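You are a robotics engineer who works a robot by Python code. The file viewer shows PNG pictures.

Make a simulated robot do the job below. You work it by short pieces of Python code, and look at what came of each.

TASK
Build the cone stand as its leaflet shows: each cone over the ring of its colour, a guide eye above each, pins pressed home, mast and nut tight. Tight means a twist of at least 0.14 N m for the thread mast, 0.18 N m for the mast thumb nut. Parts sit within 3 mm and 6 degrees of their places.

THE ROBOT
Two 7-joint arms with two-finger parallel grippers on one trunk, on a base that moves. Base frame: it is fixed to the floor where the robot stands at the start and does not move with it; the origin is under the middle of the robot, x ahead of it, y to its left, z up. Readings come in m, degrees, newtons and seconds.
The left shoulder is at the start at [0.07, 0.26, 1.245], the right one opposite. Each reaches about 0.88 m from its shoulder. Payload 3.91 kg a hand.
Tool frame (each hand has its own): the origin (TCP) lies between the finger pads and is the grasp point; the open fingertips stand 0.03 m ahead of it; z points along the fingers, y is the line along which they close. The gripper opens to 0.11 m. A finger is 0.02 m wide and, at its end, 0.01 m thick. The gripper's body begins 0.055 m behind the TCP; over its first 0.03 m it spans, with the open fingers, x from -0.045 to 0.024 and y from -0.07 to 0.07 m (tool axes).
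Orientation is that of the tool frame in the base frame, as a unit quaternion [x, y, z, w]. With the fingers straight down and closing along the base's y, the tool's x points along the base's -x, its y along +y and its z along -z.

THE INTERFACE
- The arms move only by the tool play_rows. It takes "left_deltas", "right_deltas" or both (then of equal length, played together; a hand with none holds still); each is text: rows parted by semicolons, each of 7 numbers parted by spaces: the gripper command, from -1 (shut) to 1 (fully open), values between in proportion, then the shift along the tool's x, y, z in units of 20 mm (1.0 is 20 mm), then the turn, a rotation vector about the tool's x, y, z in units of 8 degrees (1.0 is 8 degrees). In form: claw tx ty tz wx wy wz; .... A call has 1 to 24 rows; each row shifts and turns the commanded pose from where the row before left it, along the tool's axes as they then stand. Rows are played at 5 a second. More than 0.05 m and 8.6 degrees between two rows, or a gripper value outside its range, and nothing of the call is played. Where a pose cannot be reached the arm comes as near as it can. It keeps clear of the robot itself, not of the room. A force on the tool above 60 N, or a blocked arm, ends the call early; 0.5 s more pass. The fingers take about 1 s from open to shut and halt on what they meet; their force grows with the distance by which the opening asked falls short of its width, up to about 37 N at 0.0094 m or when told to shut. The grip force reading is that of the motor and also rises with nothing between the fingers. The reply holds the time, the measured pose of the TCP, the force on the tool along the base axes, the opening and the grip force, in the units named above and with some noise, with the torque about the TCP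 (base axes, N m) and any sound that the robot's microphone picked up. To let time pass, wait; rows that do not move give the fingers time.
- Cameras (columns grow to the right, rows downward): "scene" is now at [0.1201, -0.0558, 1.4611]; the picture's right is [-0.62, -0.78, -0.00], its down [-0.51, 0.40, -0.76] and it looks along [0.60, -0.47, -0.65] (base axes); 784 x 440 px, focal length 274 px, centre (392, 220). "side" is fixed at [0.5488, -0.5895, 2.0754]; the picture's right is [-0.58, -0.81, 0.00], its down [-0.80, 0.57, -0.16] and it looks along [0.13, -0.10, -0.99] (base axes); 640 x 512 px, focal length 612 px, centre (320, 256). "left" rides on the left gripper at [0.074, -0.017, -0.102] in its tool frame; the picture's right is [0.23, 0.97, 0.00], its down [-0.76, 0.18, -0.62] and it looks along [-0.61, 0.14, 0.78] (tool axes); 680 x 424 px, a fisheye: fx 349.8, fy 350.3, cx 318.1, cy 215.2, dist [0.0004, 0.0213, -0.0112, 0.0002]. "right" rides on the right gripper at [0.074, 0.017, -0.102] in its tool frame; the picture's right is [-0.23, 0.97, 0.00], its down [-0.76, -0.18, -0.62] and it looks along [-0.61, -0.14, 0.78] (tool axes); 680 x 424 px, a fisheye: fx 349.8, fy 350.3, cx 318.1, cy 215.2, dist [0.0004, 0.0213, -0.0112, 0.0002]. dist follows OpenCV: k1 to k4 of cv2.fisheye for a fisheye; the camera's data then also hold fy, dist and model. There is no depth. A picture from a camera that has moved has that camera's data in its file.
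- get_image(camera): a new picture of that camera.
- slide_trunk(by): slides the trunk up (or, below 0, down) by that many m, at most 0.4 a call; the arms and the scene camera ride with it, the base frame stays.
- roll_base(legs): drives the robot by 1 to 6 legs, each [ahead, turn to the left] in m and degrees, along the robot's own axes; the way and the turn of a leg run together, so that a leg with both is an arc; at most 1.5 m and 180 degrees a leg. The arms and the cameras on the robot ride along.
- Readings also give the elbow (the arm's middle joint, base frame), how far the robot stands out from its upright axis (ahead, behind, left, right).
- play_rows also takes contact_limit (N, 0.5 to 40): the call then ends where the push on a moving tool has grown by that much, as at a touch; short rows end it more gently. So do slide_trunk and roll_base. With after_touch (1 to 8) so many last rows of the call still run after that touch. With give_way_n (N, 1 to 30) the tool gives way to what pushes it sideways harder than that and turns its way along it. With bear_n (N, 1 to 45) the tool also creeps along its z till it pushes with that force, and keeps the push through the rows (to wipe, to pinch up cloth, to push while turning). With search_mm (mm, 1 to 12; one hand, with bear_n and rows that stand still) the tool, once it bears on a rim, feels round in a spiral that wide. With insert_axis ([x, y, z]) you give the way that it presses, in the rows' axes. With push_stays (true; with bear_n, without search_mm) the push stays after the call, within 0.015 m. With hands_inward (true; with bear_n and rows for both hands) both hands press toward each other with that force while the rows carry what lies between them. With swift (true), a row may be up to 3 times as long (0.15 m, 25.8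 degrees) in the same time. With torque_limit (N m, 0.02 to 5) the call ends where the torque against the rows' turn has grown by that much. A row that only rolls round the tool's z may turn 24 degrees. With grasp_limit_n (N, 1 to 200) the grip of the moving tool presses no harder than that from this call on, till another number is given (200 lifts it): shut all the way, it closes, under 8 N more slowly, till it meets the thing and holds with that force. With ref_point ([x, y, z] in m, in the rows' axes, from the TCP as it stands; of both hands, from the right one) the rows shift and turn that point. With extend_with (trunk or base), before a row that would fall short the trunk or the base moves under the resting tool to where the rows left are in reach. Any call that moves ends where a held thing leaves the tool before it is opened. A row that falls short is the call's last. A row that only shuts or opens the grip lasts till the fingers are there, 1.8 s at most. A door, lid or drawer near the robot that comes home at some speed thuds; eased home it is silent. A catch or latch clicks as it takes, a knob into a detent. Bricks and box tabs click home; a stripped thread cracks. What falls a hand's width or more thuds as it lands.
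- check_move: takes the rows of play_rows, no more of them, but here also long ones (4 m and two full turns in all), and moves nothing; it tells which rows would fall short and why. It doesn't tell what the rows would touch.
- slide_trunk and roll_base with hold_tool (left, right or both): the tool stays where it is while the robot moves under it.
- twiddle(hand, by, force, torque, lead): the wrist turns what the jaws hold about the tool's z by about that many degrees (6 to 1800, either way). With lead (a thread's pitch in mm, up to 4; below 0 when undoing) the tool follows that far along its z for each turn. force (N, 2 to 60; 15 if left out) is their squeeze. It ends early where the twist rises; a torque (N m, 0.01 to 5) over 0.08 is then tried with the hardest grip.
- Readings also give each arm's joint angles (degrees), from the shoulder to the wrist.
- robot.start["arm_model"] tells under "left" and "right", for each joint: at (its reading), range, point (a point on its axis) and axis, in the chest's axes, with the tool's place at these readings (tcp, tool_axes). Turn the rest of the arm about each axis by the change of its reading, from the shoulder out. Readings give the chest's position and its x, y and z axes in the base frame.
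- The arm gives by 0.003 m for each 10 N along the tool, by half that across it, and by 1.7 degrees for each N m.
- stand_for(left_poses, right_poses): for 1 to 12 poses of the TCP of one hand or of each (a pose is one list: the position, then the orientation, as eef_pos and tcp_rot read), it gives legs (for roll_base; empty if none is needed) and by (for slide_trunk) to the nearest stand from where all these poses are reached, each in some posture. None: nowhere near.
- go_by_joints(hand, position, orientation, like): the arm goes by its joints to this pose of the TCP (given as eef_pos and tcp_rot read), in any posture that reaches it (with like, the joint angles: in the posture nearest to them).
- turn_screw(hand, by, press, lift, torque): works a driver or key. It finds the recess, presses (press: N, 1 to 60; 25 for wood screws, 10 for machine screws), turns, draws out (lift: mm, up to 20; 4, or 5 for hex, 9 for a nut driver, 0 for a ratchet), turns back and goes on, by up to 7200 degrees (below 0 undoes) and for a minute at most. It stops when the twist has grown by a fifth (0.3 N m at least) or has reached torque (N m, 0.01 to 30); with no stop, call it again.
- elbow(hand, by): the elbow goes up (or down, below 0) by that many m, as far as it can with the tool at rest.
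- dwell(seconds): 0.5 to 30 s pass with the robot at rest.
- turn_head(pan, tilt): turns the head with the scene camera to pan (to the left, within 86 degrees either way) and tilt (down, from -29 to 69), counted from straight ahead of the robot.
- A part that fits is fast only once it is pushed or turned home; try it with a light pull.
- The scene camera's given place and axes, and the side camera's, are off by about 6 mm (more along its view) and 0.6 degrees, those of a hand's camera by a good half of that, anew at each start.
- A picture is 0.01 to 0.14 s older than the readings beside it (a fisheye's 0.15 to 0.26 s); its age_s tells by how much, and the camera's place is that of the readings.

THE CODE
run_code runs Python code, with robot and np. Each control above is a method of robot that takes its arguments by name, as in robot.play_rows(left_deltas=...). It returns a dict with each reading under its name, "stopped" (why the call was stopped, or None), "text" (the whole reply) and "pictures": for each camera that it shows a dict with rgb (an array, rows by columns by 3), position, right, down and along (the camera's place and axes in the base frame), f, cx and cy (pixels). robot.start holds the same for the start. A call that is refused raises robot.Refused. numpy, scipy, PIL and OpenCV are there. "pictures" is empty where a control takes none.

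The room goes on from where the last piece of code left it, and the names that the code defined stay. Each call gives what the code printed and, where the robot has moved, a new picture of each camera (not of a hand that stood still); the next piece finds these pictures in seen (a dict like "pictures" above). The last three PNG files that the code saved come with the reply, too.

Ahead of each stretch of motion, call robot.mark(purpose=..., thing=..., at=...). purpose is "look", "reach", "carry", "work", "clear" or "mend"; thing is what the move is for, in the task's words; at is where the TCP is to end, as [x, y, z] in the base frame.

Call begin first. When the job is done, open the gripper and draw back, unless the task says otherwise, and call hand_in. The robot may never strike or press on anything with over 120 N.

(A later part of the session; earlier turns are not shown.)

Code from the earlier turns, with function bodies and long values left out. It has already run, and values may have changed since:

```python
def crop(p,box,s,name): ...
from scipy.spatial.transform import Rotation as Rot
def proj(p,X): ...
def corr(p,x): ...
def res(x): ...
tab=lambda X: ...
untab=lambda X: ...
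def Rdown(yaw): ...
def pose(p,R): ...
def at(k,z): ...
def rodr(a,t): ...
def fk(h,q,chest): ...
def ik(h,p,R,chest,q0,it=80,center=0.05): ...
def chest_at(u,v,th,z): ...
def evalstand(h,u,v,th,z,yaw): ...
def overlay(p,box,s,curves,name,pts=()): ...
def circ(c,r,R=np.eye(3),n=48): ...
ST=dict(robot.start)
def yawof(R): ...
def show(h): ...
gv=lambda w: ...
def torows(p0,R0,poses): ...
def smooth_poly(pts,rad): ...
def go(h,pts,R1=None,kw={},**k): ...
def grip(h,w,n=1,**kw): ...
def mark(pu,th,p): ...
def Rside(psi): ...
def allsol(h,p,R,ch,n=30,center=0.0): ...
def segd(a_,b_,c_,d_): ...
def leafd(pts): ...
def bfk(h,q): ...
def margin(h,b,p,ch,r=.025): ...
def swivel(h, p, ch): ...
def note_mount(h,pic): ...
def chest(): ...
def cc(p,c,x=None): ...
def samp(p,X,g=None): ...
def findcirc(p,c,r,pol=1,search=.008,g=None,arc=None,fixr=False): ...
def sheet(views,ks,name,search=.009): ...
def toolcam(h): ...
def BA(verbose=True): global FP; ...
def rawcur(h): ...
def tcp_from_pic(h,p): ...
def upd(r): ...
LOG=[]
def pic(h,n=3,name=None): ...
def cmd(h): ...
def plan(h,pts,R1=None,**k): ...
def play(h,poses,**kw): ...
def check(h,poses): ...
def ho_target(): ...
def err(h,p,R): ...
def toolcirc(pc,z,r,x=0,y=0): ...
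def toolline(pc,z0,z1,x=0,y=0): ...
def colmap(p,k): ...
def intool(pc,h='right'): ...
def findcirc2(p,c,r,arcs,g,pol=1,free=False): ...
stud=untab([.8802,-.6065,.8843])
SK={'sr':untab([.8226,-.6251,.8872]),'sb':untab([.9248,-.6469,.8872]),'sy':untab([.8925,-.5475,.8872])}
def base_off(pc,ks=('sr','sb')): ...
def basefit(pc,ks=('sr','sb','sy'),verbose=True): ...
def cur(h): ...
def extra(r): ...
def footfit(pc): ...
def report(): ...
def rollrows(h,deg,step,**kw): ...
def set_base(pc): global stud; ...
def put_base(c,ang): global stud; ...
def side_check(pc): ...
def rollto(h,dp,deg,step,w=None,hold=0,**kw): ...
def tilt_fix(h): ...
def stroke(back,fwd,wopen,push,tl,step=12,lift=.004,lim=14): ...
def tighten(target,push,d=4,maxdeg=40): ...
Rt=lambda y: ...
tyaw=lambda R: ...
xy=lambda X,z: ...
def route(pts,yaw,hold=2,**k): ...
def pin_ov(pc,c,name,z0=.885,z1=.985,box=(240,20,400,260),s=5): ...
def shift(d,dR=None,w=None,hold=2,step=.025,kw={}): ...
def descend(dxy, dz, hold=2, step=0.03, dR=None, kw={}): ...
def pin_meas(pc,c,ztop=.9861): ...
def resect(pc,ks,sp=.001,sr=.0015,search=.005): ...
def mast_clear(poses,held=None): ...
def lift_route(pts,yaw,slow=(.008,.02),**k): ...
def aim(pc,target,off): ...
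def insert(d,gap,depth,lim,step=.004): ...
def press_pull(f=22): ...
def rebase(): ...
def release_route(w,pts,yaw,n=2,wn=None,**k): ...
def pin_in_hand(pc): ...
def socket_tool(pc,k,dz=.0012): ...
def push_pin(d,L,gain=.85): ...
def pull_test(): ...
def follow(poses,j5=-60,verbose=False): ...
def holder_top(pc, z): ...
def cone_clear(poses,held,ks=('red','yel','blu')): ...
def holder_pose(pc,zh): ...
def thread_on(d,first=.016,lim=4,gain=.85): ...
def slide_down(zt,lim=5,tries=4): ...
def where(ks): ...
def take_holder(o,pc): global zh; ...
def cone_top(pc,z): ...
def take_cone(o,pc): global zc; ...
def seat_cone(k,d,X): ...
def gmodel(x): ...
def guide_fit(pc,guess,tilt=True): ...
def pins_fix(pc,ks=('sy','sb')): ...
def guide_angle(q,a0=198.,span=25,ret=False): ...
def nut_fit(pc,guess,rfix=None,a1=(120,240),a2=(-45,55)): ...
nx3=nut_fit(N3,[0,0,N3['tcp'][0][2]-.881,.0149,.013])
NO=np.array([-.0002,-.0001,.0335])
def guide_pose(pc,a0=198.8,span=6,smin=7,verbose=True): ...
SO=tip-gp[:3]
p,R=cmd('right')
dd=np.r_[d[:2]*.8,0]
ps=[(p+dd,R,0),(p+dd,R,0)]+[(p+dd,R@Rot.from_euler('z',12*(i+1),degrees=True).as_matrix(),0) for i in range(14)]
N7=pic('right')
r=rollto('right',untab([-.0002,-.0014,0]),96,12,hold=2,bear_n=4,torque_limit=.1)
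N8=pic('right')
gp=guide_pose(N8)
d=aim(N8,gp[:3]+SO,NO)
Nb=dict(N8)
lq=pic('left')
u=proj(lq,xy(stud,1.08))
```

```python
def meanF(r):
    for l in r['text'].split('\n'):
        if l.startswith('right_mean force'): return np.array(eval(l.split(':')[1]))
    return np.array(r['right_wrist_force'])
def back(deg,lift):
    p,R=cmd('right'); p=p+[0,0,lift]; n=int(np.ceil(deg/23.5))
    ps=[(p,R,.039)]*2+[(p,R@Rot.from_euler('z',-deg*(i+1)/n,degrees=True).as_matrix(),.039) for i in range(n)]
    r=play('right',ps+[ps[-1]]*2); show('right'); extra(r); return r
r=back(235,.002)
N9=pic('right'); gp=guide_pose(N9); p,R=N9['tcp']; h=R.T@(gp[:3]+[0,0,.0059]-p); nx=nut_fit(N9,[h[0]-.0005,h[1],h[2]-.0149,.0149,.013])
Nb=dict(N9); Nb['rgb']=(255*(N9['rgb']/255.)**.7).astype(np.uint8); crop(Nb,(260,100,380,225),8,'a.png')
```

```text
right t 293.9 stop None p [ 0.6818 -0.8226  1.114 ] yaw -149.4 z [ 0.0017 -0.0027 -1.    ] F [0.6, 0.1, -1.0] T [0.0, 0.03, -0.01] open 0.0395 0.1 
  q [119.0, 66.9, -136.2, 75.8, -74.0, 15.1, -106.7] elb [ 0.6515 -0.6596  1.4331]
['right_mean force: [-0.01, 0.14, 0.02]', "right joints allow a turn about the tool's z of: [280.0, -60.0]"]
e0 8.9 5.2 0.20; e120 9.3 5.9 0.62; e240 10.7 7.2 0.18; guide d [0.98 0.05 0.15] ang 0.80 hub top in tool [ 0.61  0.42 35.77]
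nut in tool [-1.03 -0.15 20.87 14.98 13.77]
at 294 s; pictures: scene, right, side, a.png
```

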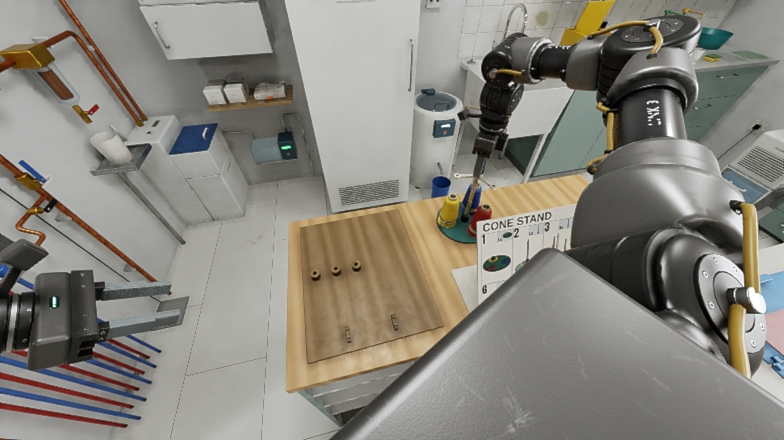

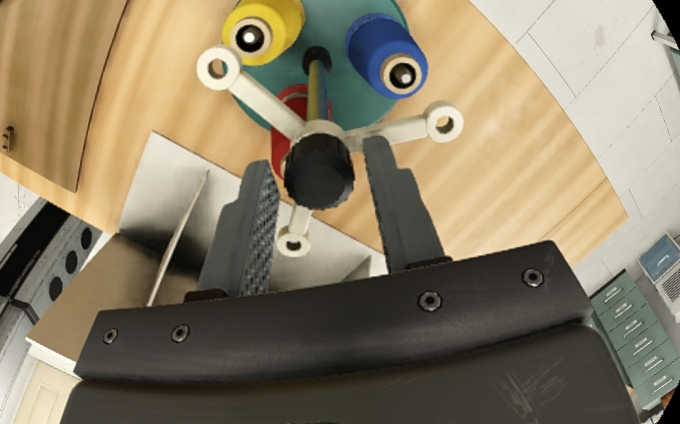

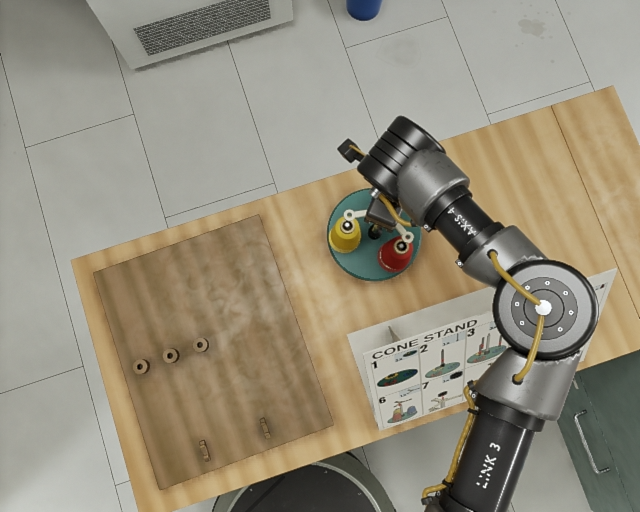

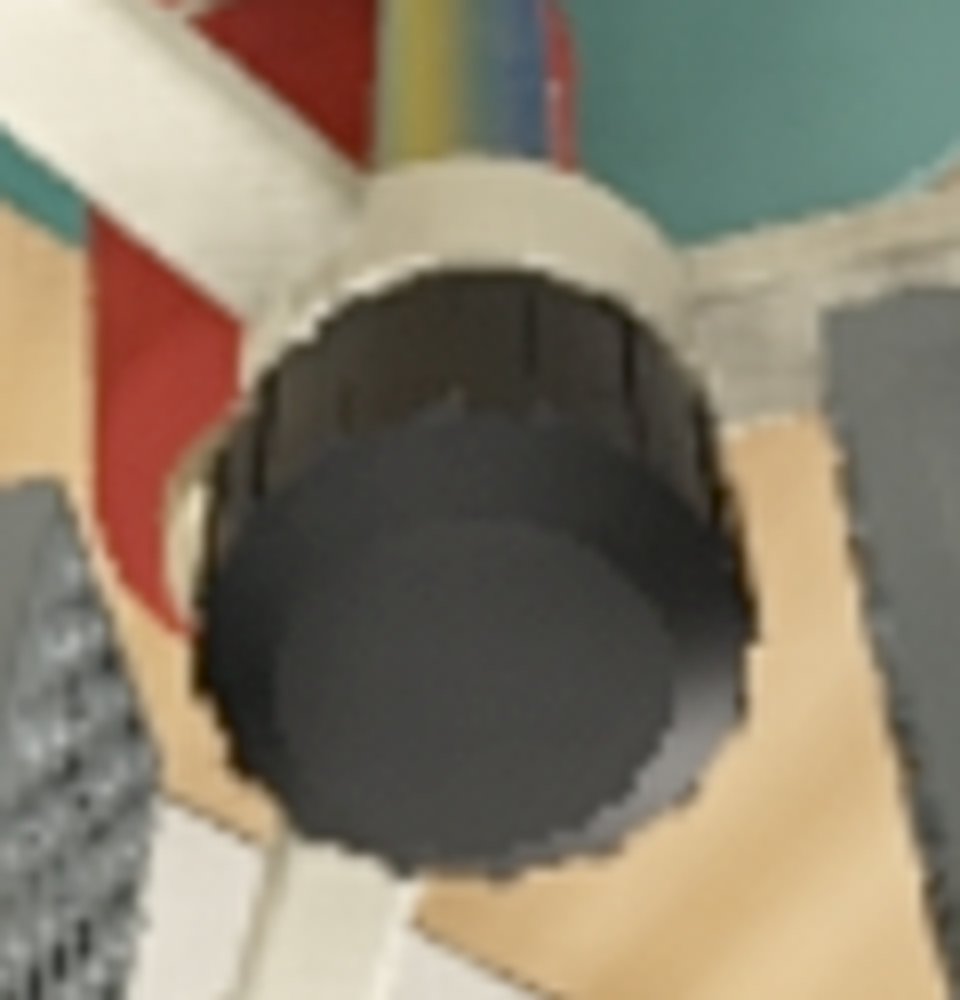

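```python
def look(a0=198.8,span=12):
    pc=pic('right'); gp=guide_pose(pc,a0,span); p,R=pc['tcp']; h=R.T@(gp[:3]+[0,0,.0059]-p); s=R.T@(gp[:3]+SO-p)
    nx=nut_fit(pc,[s[0],s[1],h[2]-.0163,.0147,.013]); print('rim above hub %.2f'%(16.3+(s[0]-nx[0])*1000*1.62))
    Nb=dict(pc); Nb['rgb']=(255*(pc['rgb']/255.)**.7).astype(np.uint8); crop(Nb,(260,100,380,225),6,'a.png'); return pc,gp
r=grip('right',0.0,grasp_limit_n=14); show('right'); extra(r)
for i in range(2):
    F=meanF(r); r=rollto('right',np.r_[F[:2]*.0002,0],115,10.5,hold=2,bear_n=3,torque_limit=.08); show('right'); extra(r)
    pc,gp=look()
    if r['stopped'] or abs(gp[3]-198.3)>1.5: break
```

```text
right t 295.8 stop None p [ 0.682  -0.8224  1.1135] yaw -149.4 z [ 0.0004 -0.0031 -1.    ] F [-0.9, 1.4, -0.3] T [0.12, 0.07, 0.0] open 0.027 11.3 
  q [118.9, 66.9, -136.2, 75.7, -73.9, 15.2, -106.8] elb [ 0.6515 -0.6596  1.4331]
['right_mean force: [-0.32, 0.53, -0.11]', "right joints allow a turn about the tool's z of: [280.0, -60.0]"]
right t 298.6 stop None p [ 0.6823 -0.8221  1.1127] yaw 95.5 z [-0.0016 -0.0028 -1.    ] F [0.3, 0.3, 3.1] T [0.03, 0.0, 0.05] open 0.027 11.1 
  q [107.7, 69.3, -116.8, 72.7, -82.3, 8.8, 4.5] elb [ 0.6477 -0.6651  1.4056]
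['right_mean force: [-0.08, 0.12, 2.69]', "right joints allow a turn about the tool's z of: [160.0, -180.0]"]
e0 8.8 3.5 0.60; e120 9.4 5.7 0.30; e240 3.3 2.5 1.11; guide d [ 0.86 -0.06 -0.11] ang 0.20 hub top in tool [ 0.69 -0.17 34.75]
nut in tool [-0.3  -0.33 18.45 14.7  13.06]
rim above hub 17.89
right t 301.4 stop None p [ 0.6818 -0.8218  1.1128] yaw -19.8 z [-0.0026 -0.0008 -1.    ] F [-0.1, 0.1, 2.9] T [0.0, 0.02, 0.03] open 0.027 11.0 
  q [103.3, 69.8, -109.5, 71.7, -85.0, 6.4, 118.5] elb [ 0.652  -0.6649  1.3944]
['right_mean force: [0.52, -0.07, 3.35]', "right joints allow a turn about the tool's z of: [50.0, -290.0]"]
e0 10.2 7.4 0.43; e120 3.5 1.5 3.39; e240 10.2 5.4 0.42; guide d [-0.4   0.58  0.63] ang 0.21 hub top in tool [ 0.2  -0.17 34.1 ]
nut in tool [-0.02 -0.   17.8  14.61 12.98]
rim above hub 17.35
at 301 s; pictures: scene, right, side, a.png
```

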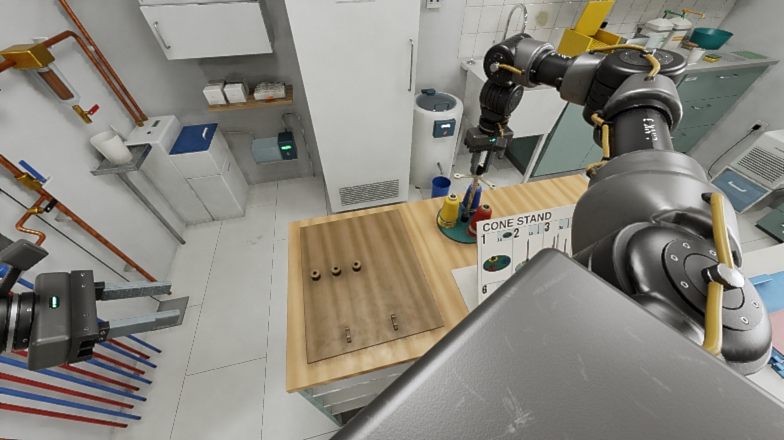

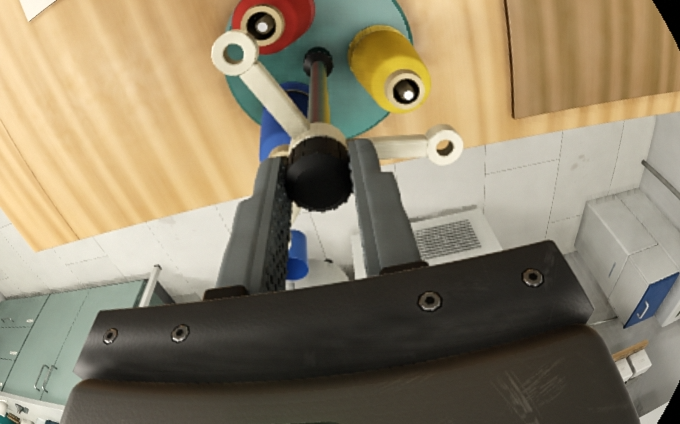

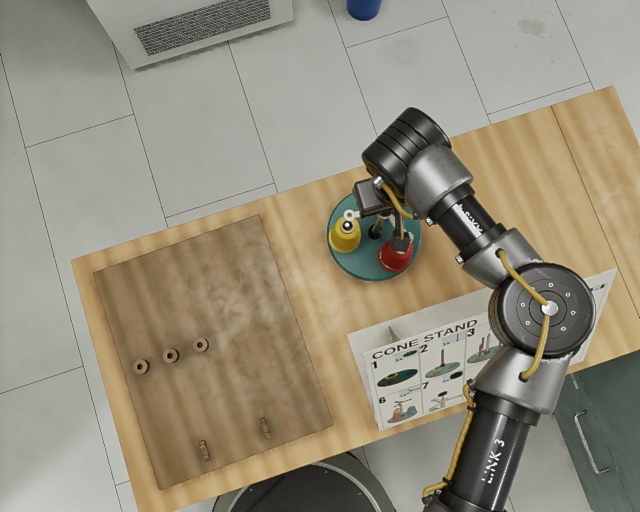

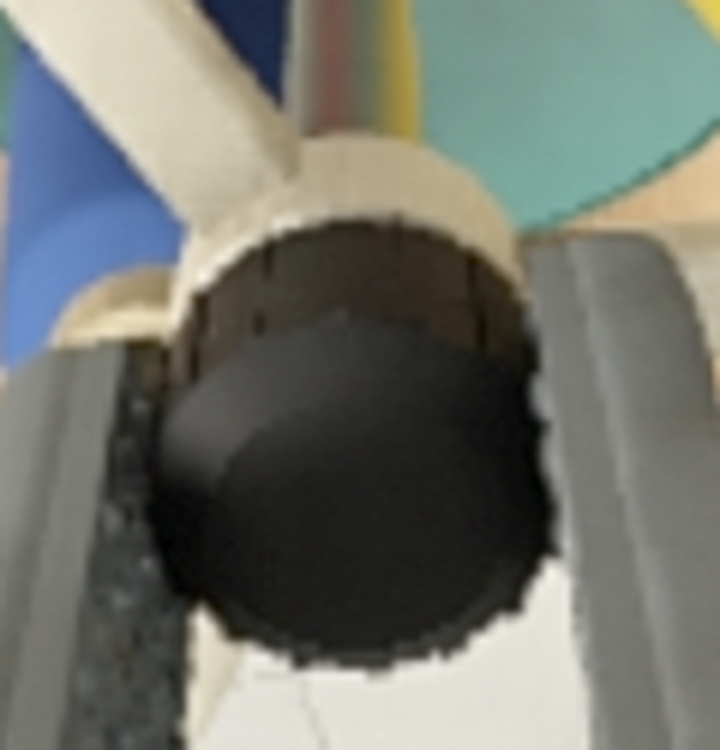

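```python
def nut_stroke(lift,segs=(115,115),step=10.5):
    r=back(sum(segs),lift); pc,gp=look()
    r=grip('right',0.0,grasp_limit_n=14)
    for a in segs:
        F=meanF(r); r=rollto('right',np.r_[F[:2]*.0002,0],a,step,hold=2,bear_n=3,torque_limit=.08); show('right'); extra(r)
        pc,gp=look()
        if r['stopped'] or abs(gp[3]-198.3)>1.5: break
    return r
r=nut_stroke(.0028)
```

```text
right t 304.5 stop None p [ 0.6812 -0.822   1.1144] yaw -149.4 z [-0.0016 -0.0022 -1.    ] F [0.3, 0.0, 0.1] T [-0.02, -0.02, -0.01] open 0.0391 0.0 
  q [118.0, 67.1, -134.5, 75.2, -74.9, 14.7, -107.3] elb [ 0.6541 -0.6586  1.429 ]
['right_mean force: [0.2, 0.05, 0.46]', "right joints allow a turn about the tool's z of: [280.0, -60.0]"]
e0 8.8 5.3 0.33; e120 9.1 6.0 0.45; e240 10.2 7.3 0.14; guide d [-0.19  1.    0.4 ] ang 0.80 hub top in tool [ 0.76 -0.17 35.92]
nut in tool [ 0.48 -0.27 19.61 14.72 13.11]
rim above hub 16.07
right t 310.0 stop None p [ 0.6814 -0.8219  1.1143] yaw 95.1 z [ 0.0025 -0.0041 -1.    ] F [0.3, -0.9, 2.3] T [0.02, 0.03, 0.05] open 0.0276 10.8 
  q [107.0, 69.6, -115.2, 73.0, -82.9, 8.0, 4.8] elb [ 0.6512 -0.6653  1.4042]
['right_mean force: [0.25, -0.11, 3.08]', "right joints allow a turn about the tool's z of: [160.0, -180.0]"]
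e0 8.3 3.4 0.60; e120 9.0 5.7 0.41; e240 4.1 2.3 0.40; guide d [ 0.24 -0.33  0.19] ang 0.59 hub top in tool [ 0.93 -0.18 35.97]
nut in tool [ 0.27 -0.27 19.68 14.64 12.98]
rim above hub 17.37
right t 313.7 stop None p [ 0.6824 -0.8224  1.1139] yaw -19.5 z [-0.0006 -0.0013 -1.    ] F [-0.4, 0.4, 1.1] T [0.03, 0.04, 0.01] open 0.0276 11.2 
  q [103.8, 69.9, -109.9, 71.9, -84.8, 6.5, 118.4] elb [ 0.6514 -0.662   1.3986]
['right_mean force: [0.55, -0.18, 1.49]', "right joints allow a turn about the tool's z of: [50.0, -290.0]"]
e0 9.9 7.3 0.23; e120 3.8 1.6 2.63; e240 10.2 5.7 0.46; guide d [0.03 0.23 0.71] ang 0.86 hub top in tool [ 0.67 -0.13 35.11]
nut in tool [ 0.7  -0.06 18.81 14.46 12.95]
rim above hub 16.93
at 314 s; pictures: scene, side, a.png
```

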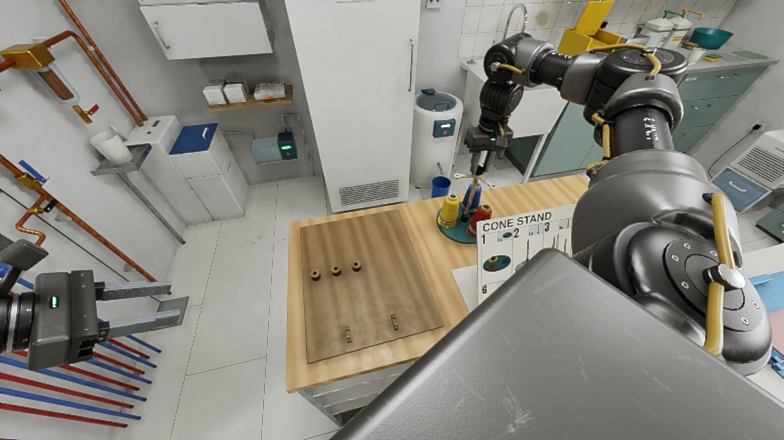

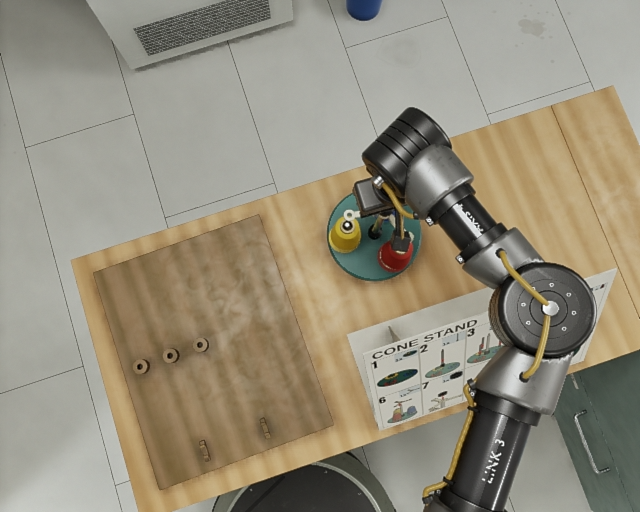

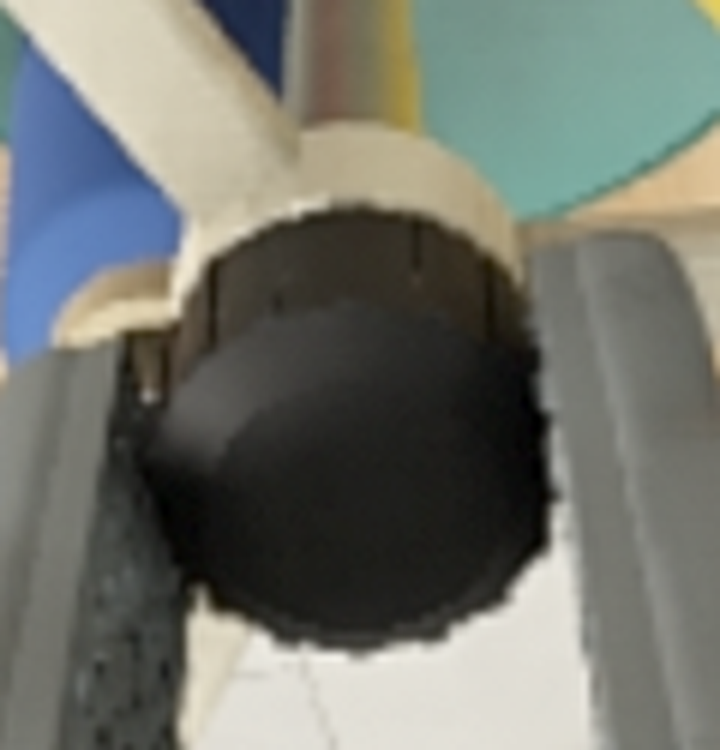

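```python
r=nut_stroke(.0012,segs=(115,115),step=9)
```

```text
right t 316.8 stop None p [ 0.682  -0.8233  1.1133] yaw -149.1 z [ 0.0019 -0.001  -1.    ] F [-0.2, 0.2, 0.9] T [-0.02, 0.0, 0.01] open 0.0396 0.0 
  q [118.5, 67.2, -135.3, 75.5, -74.3, 14.8, -107.3] elb [ 0.6536 -0.6568  1.4311]
['right_mean force: [-0.09, 0.01, 0.52]', "right joints allow a turn about the tool's z of: [280.0, -60.0]"]
e0 9.5 5.5 0.50; e120 9.6 5.9 0.22; e240 10.2 7.1 0.05; guide d [ 0.65  0.3  -0.1 ] ang 0.95 hub top in tool [ 0.7  -0.63 35.29]
nut in tool [ 0.63 -0.78 19.   14.61 12.96]
rim above hub 15.78
right t 322.3 stop None p [ 0.6816 -0.8227  1.1136] yaw 95.3 z [ 0.0008 -0.0004 -1.    ] F [0.1, 2.5, 4.1] T [-0.02, 0.09, -0.04] open 0.0271 11.2 
  q [107.3, 69.6, -115.8, 72.8, -82.6, 8.6, 4.4] elb [ 0.6516 -0.6621  1.4051]
['right_mean force: [0.1, 2.8, 3.27]', "right joints allow a turn about the tool's z of: [160.0, -180.0]"]
e0 8.5 3.4 0.54; e120 9.3 5.8 0.35; e240 3.9 2.2 1.15; guide d [ 0.56 -1.25  0.07] ang 0.80 hub top in tool [ 1.22 -0.12 35.43]
nut in tool [ 0.92 -0.14 19.14 14.48 12.96]
rim above hub 16.76
right t 325.4 stop None p [ 0.6818 -0.8227  1.1136] yaw -19.4 z [ 0.0028  0.003  -1.    ] F [1.2, 0.5, 2.5] T [0.03, -0.04, 0.04] open 0.0271 11.1 
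  q [103.1, 70.1, -109.0, 71.6, -84.9, 6.5, 117.9] elb [ 0.647  -0.665   1.3972]
['right_mean force: [1.35, 1.32, 2.88]', "right joints allow a turn about the tool's z of: [50.0, -290.0]"]
e0 9.7 7.5 0.46; e120 2.7 -0.1 1.42; e240 10.2 5.5 0.37; guide d [-0.69 -0.09  0.85] ang -0.21 hub top in tool [ 0.9  -0.15 34.67]
nut in tool [ 1.33  0.07 18.38 14.35 12.96]
rim above hub 16.27
at 325 s; pictures: scene, side, a.png
```

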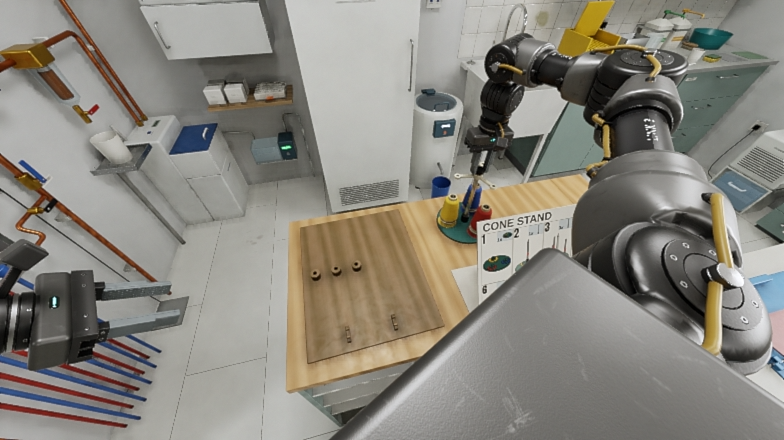

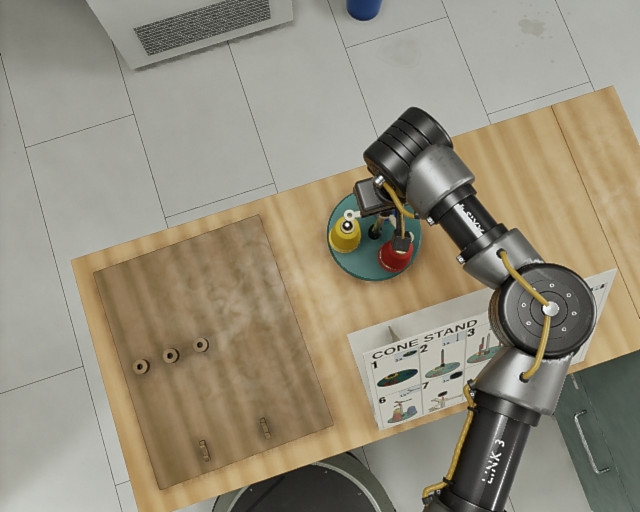

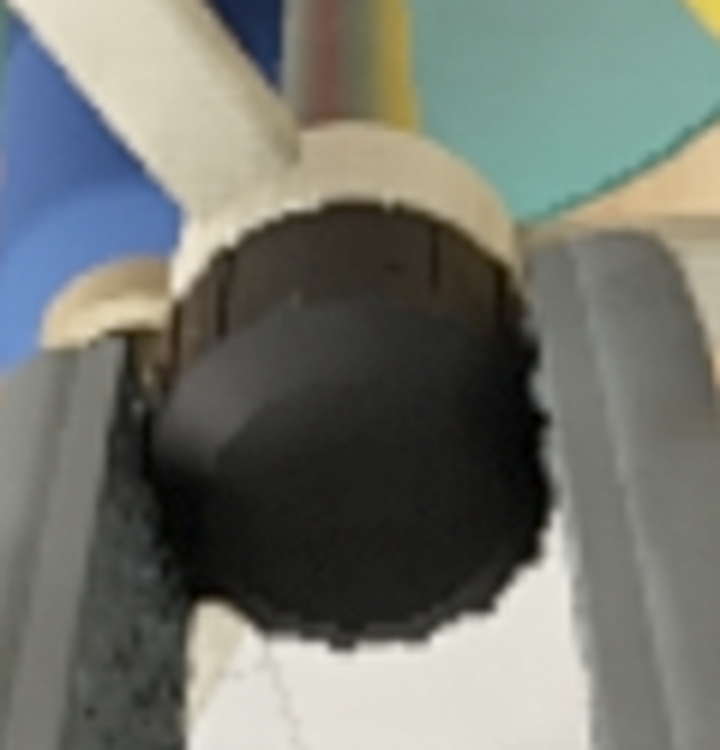

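```python
r=nut_stroke(.0016,segs=(115,115),step=8.3)
```

```text
right t 328.3 stop None p [ 0.6824 -0.824   1.111 ] yaw -149.4 z [ 0.0005 -0.0003 -1.    ] F [0.5, 0.1, -0.4] T [0.0, 0.03, 0.03] open 0.0391 0.1 
  q [117.6, 67.1, -134.5, 75.1, -74.3, 14.8, -107.4] elb [ 0.6518 -0.6561  1.4273]
['right_mean force: [0.06, 0.17, 0.67]', "right joints allow a turn about the tool's z of: [280.0, -60.0]"]
e0 9.2 4.9 0.51; e120 9.8 6.1 0.11; e240 10.0 6.6 0.39; guide d [ 0.81 -0.29 -0.9 ] ang 3.41 hub top in tool [ 0.41 -0.88 33.82]
nut in tool [ 0.61 -0.93 17.52 14.5  12.92]
rim above hub 15.32
right t 334.4 stop None p [ 0.6812 -0.8231  1.111 ] yaw 95.5 z [ 0.0001 -0.0013 -1.    ] F [-2.2, 2.6, 3.6] T [-0.04, 0.02, 0.04] open 0.0273 11.1 
  q [106.3, 69.5, -115.1, 72.3, -82.4, 8.3, 4.0] elb [ 0.6521 -0.6617  1.4032]
['right_mean force: [-1.63, 2.54, 2.77]', "right joints allow a turn about the tool's z of: [160.0, -180.0]"]
e0 8.8 3.6 0.82; e120 9.6 6.0 0.37; e240 2.0 0.6 2.98; guide d [-0.1  -1.23  0.04] ang 0.76 hub top in tool [ 0.58  0.08 32.9 ]
nut in tool [ 0.91 -0.   16.61 14.39 12.95]
rim above hub 15.74
right t 336.5 stop stopped in row 8 (right hand): the torque grew by the amount asked; the commanded pose is now the measured one p [ 0.6822 -0.8226  1.1109] yaw 43.5 z [-0.0001 -0.0021 -1.    ] F [0.4, 1.1, -0.7] T [0.01, -0.07, -0.07] open 0.0273 11.4 
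  q [102.7, 70.0, -108.9, 71.9, -84.8, 6.1, 55.3] elb [ 0.6548 -0.6616  1.3935]
["right joints allow a turn about the tool's z of: [110.0, -230.0]", 'stopped in row 8 (right hand): the torque grew by the amount asked; the commanded pose is now the measured one']
e0 8.6 6.5 0.42; e120 6.9 3.0 0.53; e240 2.7 0.3 3.33; guide d [-0.12 -0.04 -0.  ] ang 2.17 hub top in tool [ 0.42  0.49 32.81]
nut in tool [ 0.79  0.07 16.51 14.35 12.95]
rim above hub 16.27
at 336 s; pictures: scene, right, side, a.png
```

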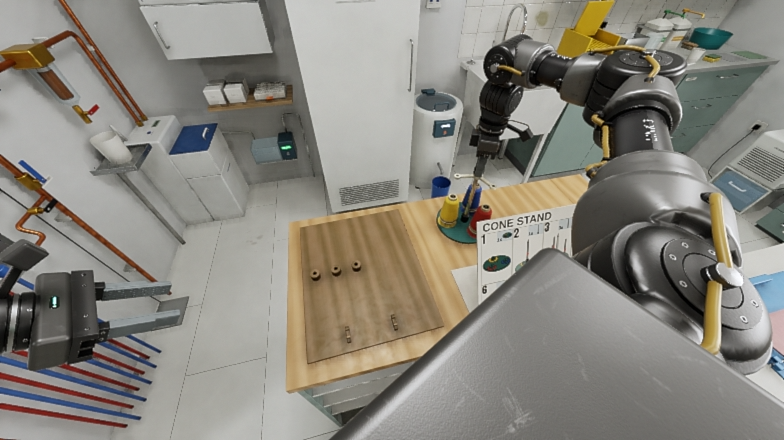

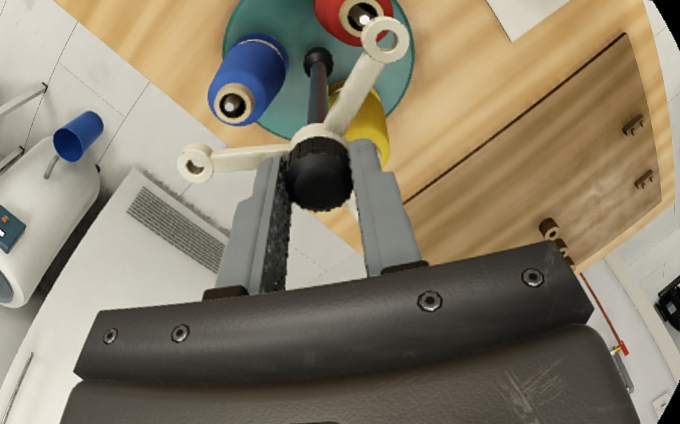

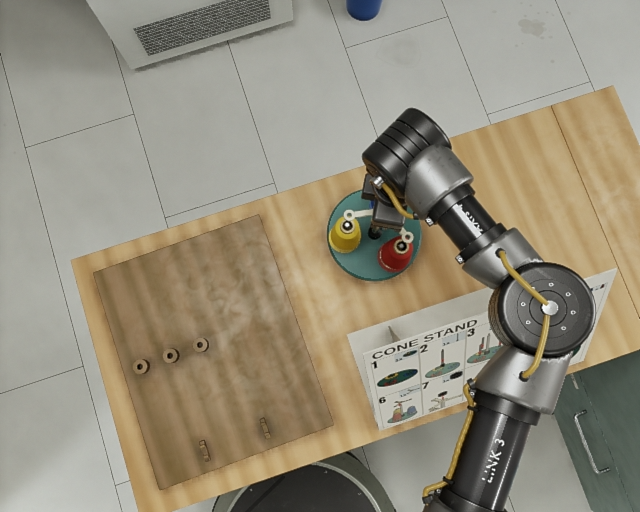

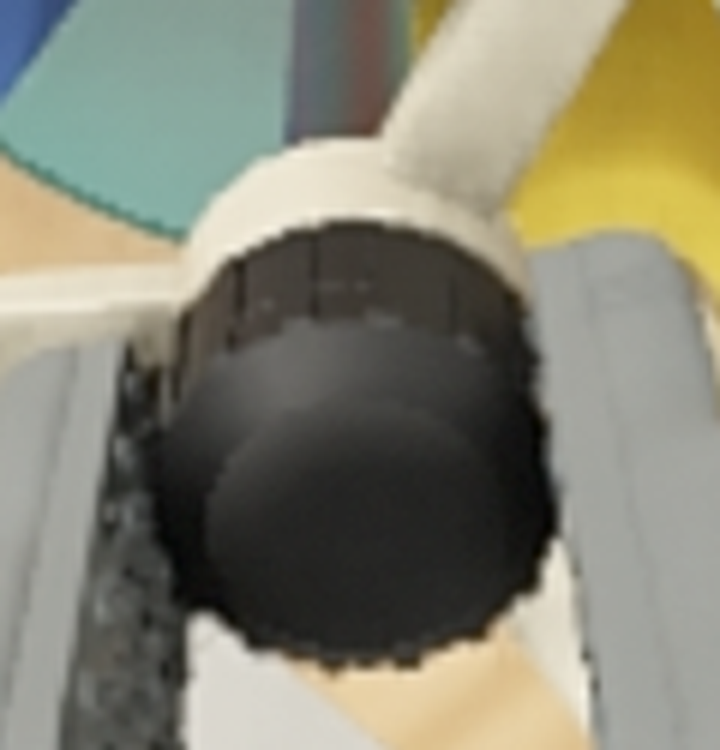

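```python
r=robot.get_image(camera='side'); print({k:v for k,v in r.items() if k!='pictures'})
qd=pic('side'); guide_angle(qd)
def rel_angle(pc,gp):
    g=pc['rgb'].astype(float).mean(2); P={}
    for k in SK:
        X,r_,s_=findcirc(pc,xy(SK[k],.994),.0033,pol=-1,search=.005,fixr=True)
        if s_>8: P[k]=X
    ks=list(P); 
    if len(ks)>=2:
        a=lambda v:np.degrees(np.arctan2(v[1],v[0])); e=(a(P[ks[0]]-P[ks[1]])-a(SK[ks[0]]-SK[ks[1]])+180)%360-180
        print(ks,'guide vs pins %.2f'%(gp[3]-198-e))
    else: print('pins',ks)
pc,gp=look(); rel_angle(pc,gp)
```

```text
{'stopped': None, 'text': 'taken', 'taken': ''}
eye0 ang 0.3 r 60.5 s 10.3; eye120 ang -13.5 r 66.1 s 3.8; eye240 ang 1.4 r 60.4 s 9.8; pair20 0.84 (104.1); 
e0 8.6 6.6 0.46; e120 7.0 3.0 0.51; e240 2.7 -0.3 1.30; guide d [-0.03 -0.38  0.02] ang 1.83 hub top in tool [ 0.66  0.24 32.78]
nut in tool [ 0.8   0.07 16.49 14.35 12.95]
rim above hub 16.65
['sr', 'sb'] guide vs pins 0.74
at 336 s; pictures: a.png
```

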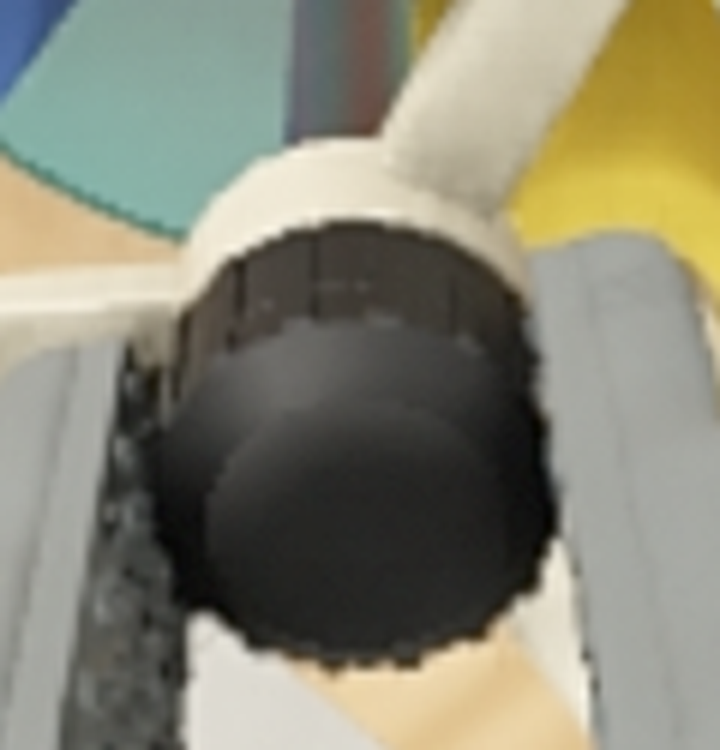

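```python
mark('work','mast thumb nut',cur('right')[0])
r=grip('right',0.0,grasp_limit_n=26); print(ST['right_torque'],ST['right_grip_force'],ST['right_opening'])
TQ=[]; tot=0
def tstep(a):
    global tot
    r=rollto('right',[0,0,0],a,2.5,hold=1); tot+=a; TQ.append((tot,ST['right_torque'][2]))
    print(tot,'yaw %.1f'%yawof(cur('right')[1]),ST['right_torque'],ST['right_wrist_force'],ST['right_grip_force'],[l for l in r['text'].split('\n') if 'sound' in l or 'heard' in l or 'stop' in l or 'crack' in l]); return r
while tot<24:
    r=tstep(2)
    if TQ[-1][1]>=.2 or r['stopped']: break
pc,gp=look(); rel_angle(pc,gp); T1=pc
```

```text
[-0.03, -0.06, -0.04] 24.6 0.0267
2 yaw 42.0 [0.02, -0.01, 0.08] [0.4, 1.4, 0.1] 24.5 []
4 yaw 39.7 [-0.11, -0.17, 0.14] [-1.3, 1.5, 0.3] 24.8 []
6 yaw 37.9 [-0.01, -0.08, 0.16] [0.5, 2.1, 0.5] 24.1 []
8 yaw 36.2 [-0.01, 0.0, 0.17] [0.0, 0.4, 1.9] 24.0 []
10 yaw 34.0 [-0.04, 0.04, 0.2] [0.0, -0.1, 2.8] 24.2 []
e0 8.6 7.0 0.80; e120 7.2 3.4 0.72; e240 1.7 0.8 0.37; guide d [-0.28 -0.45 -0.66] ang -1.58 hub top in tool [ 0.28 -0.14 33.15]
nut in tool [ 0.55 -0.05 16.85 14.41 12.97]
rim above hub 16.52
pins ['sb']
at 340 s; pictures: scene, right, side, a.png
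```

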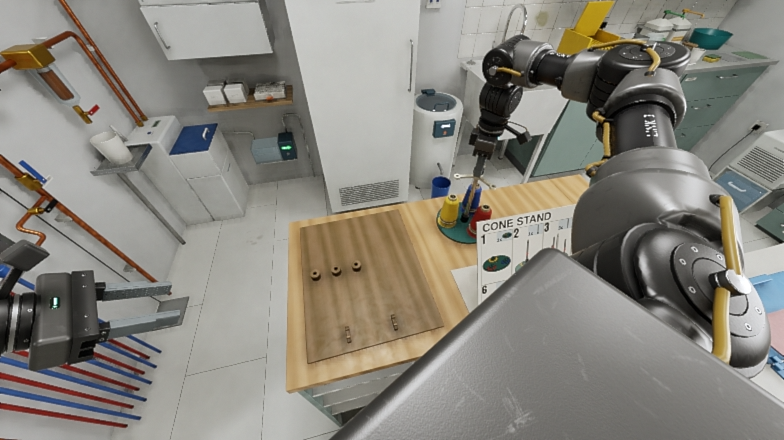

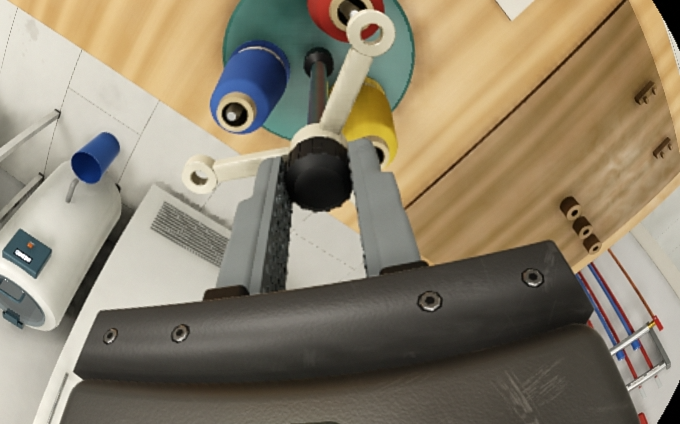

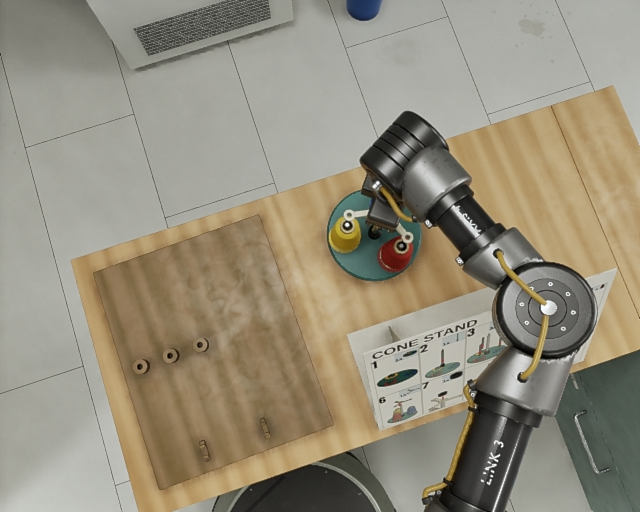

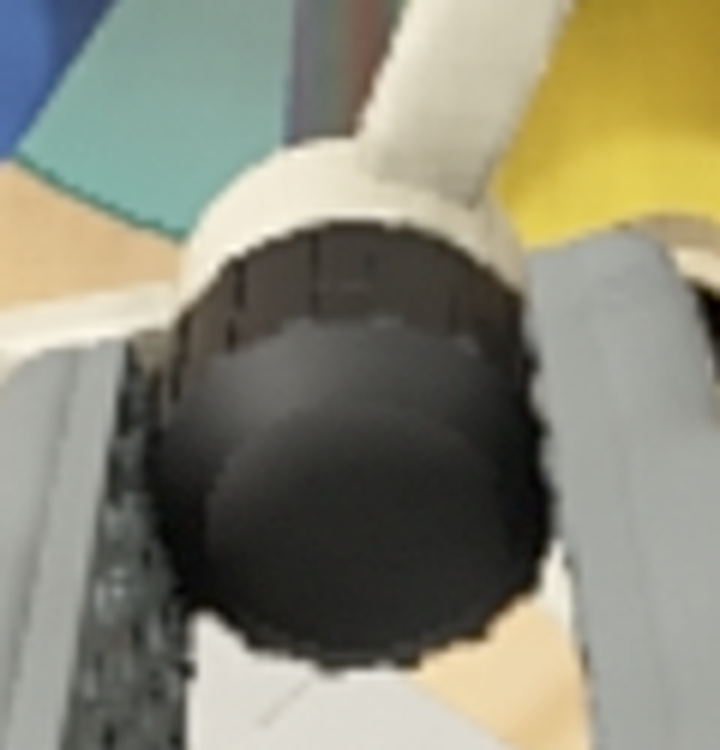

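```python
guide_angle(pic('side'))
for i in range(3):
    r=tstep(2)
    if r['stopped'] or np.mean([t for a,t in TQ[-2:]])>=.235: break
pc,gp=look(); rel_angle(pc,gp); guide_angle(pic('side')); print(np.polyfit(*np.array(TQ[1:]).T,1))
```

```text
eye0 ang 0.2 r 60.7 s 10.3; eye120 ang -1.7 r 56.8 s 2.4; eye240 ang 1.4 r 60.6 s 10.1; pair20 0.74 (104.4); 
12 yaw 31.8 [0.01, 0.09, 0.21] [-0.2, -0.5, 2.7] 24.6 []
14 yaw 30.1 [-0.07, -0.02, 0.27] [-0.6, -0.8, 3.1] 24.7 []
e0 8.6 7.6 0.76; e120 7.4 3.4 0.76; e240 1.9 0.8 1.13; guide d [-0.2   0.06 -0.43] ang -1.12 hub top in tool [ 0.42  0.09 32.92]
nut in tool [ 0.73  0.06 16.63 14.42 12.97]
rim above hub 16.47
pins ['sb']
eye0 ang 0.0 r 60.9 s 10.9; eye120 ang -4.5 r 65.1 s 2.8; eye240 ang 1.3 r 60.7 s 10.1; pair20 0.65 (104.6); 
[0.0119 0.085 ]
at 341 s; pictures: scene, right, side, a.png
```

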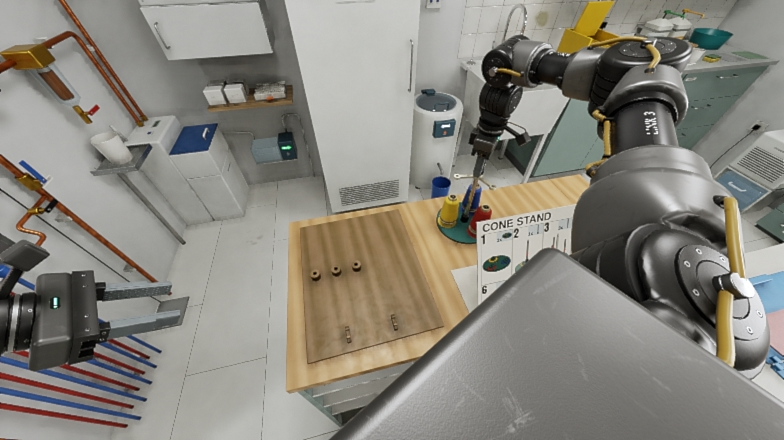

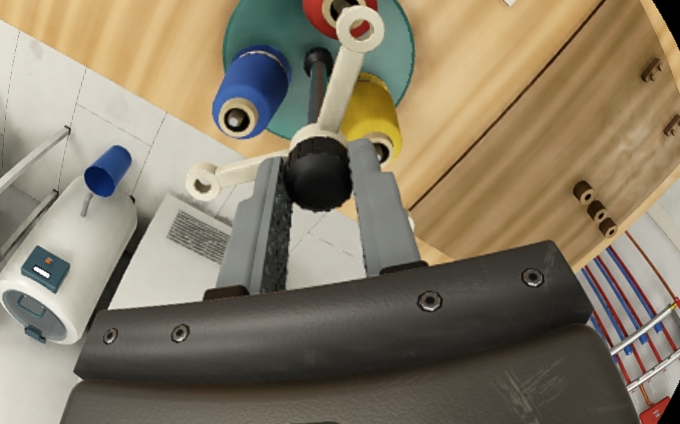

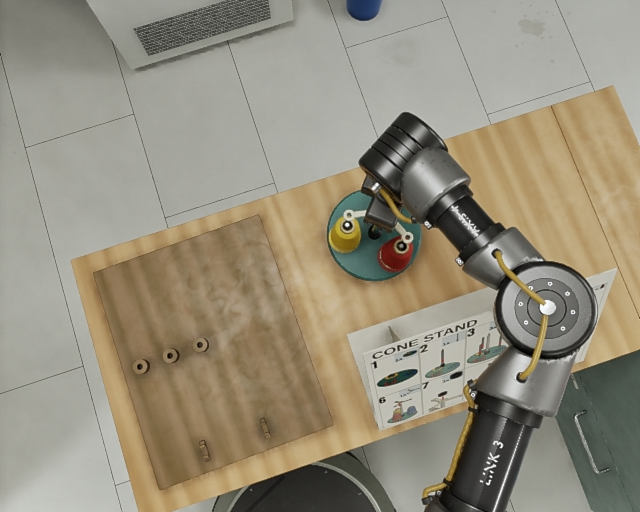

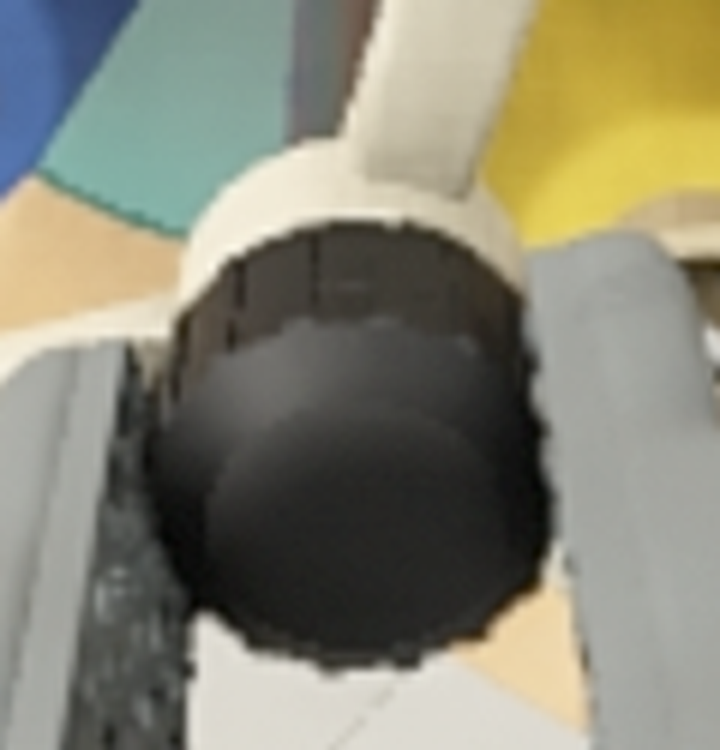

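```python
rebase(); p,R=cmd('right'); tg=untab([.85,-.38,1.16])
ps=release_route(.046,[xy(p,1.165),tg],95,wn=.07,rad=.015)
print([np.round(tab(x[0]),3).tolist() for x in ps],[round(tyaw(x[1])) for x in ps])
if check('right',ps):
    mark('clear','mast thumb nut',tg)
    r=play('right',ps); show('right'); extra(r)
    qd=pic('side'); guide_angle(qd); u=proj(qd,xy(stud,1.03)); bx=(int(u[0]-65),int(u[1]-60),int(u[0]+65),int(u[1]+70))
    cv=[(circ(xy(SK[k],z),r_),c) for k in SK for z,r_,c in [(1.0722,.0095,'red'),(.991,.0125,'lime')]]+[(circ(xy(stud,1.093),.0145),'red')]
    overlay(qd,bx,8,cv,'a.png')
    qs=pic('scene'); u=proj(qs,xy(stud,.99)); crop(qs,(int(u[0]-55),int(u[1]-55),int(u[0]+55),int(u[1]+55)),9,'b.png')
    F1=pic('right'); crop(F1,(0,0,680,424),2,'c.png')
```

```text
[[0.879, -0.607, 1.109], [0.879, -0.607, 1.109], [0.879, -0.607, 1.127], [0.878, -0.601, 1.162], [0.874, -0.565, 1.164], [0.869, -0.529, 1.163], [0.864, -0.493, 1.162], [0.86, -0.456, 1.162], [0.855, -0.42, 1.161], [0.852, -0.392, 1.16], [0.85, -0.38, 1.16], [0.85, -0.38, 1.16], [0.85, -0.38, 1.16]] [46, 46, 50, 57, 65, 72, 80, 88, 95, 95, 95, 95, 95]
13 every row is in reach
right t 343.7 stop None p [ 0.7167 -0.5968  1.1623] yaw 78.7 z [-0.0039  0.0008 -1.    ] F [0.4, -0.5, 0.1] T [0.0, 0.03, -0.01] open 0.0699 0.1 
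  q [115.7, 49.9, -121.6, 96.7, -76.8, 14.9, 62.6] elb [ 0.706  -0.5613  1.4715]
['right_mean force: [0.32, -0.08, -0.36]', "right joints allow a turn about the tool's z of: [110.0, -240.0]"]
eye0 ang 0.3 r 60.5 s 10.8; eye120 ang 0.2 r 58.7 s 9.8; eye240 ang 1.5 r 60.3 s 10.3; pair01 0.75 (103.3); pair12 0.43 (103.7); pair20 0.81 (104.0);
at 344 s; pictures: scene, right, side, a.png, b.png, c.png
```

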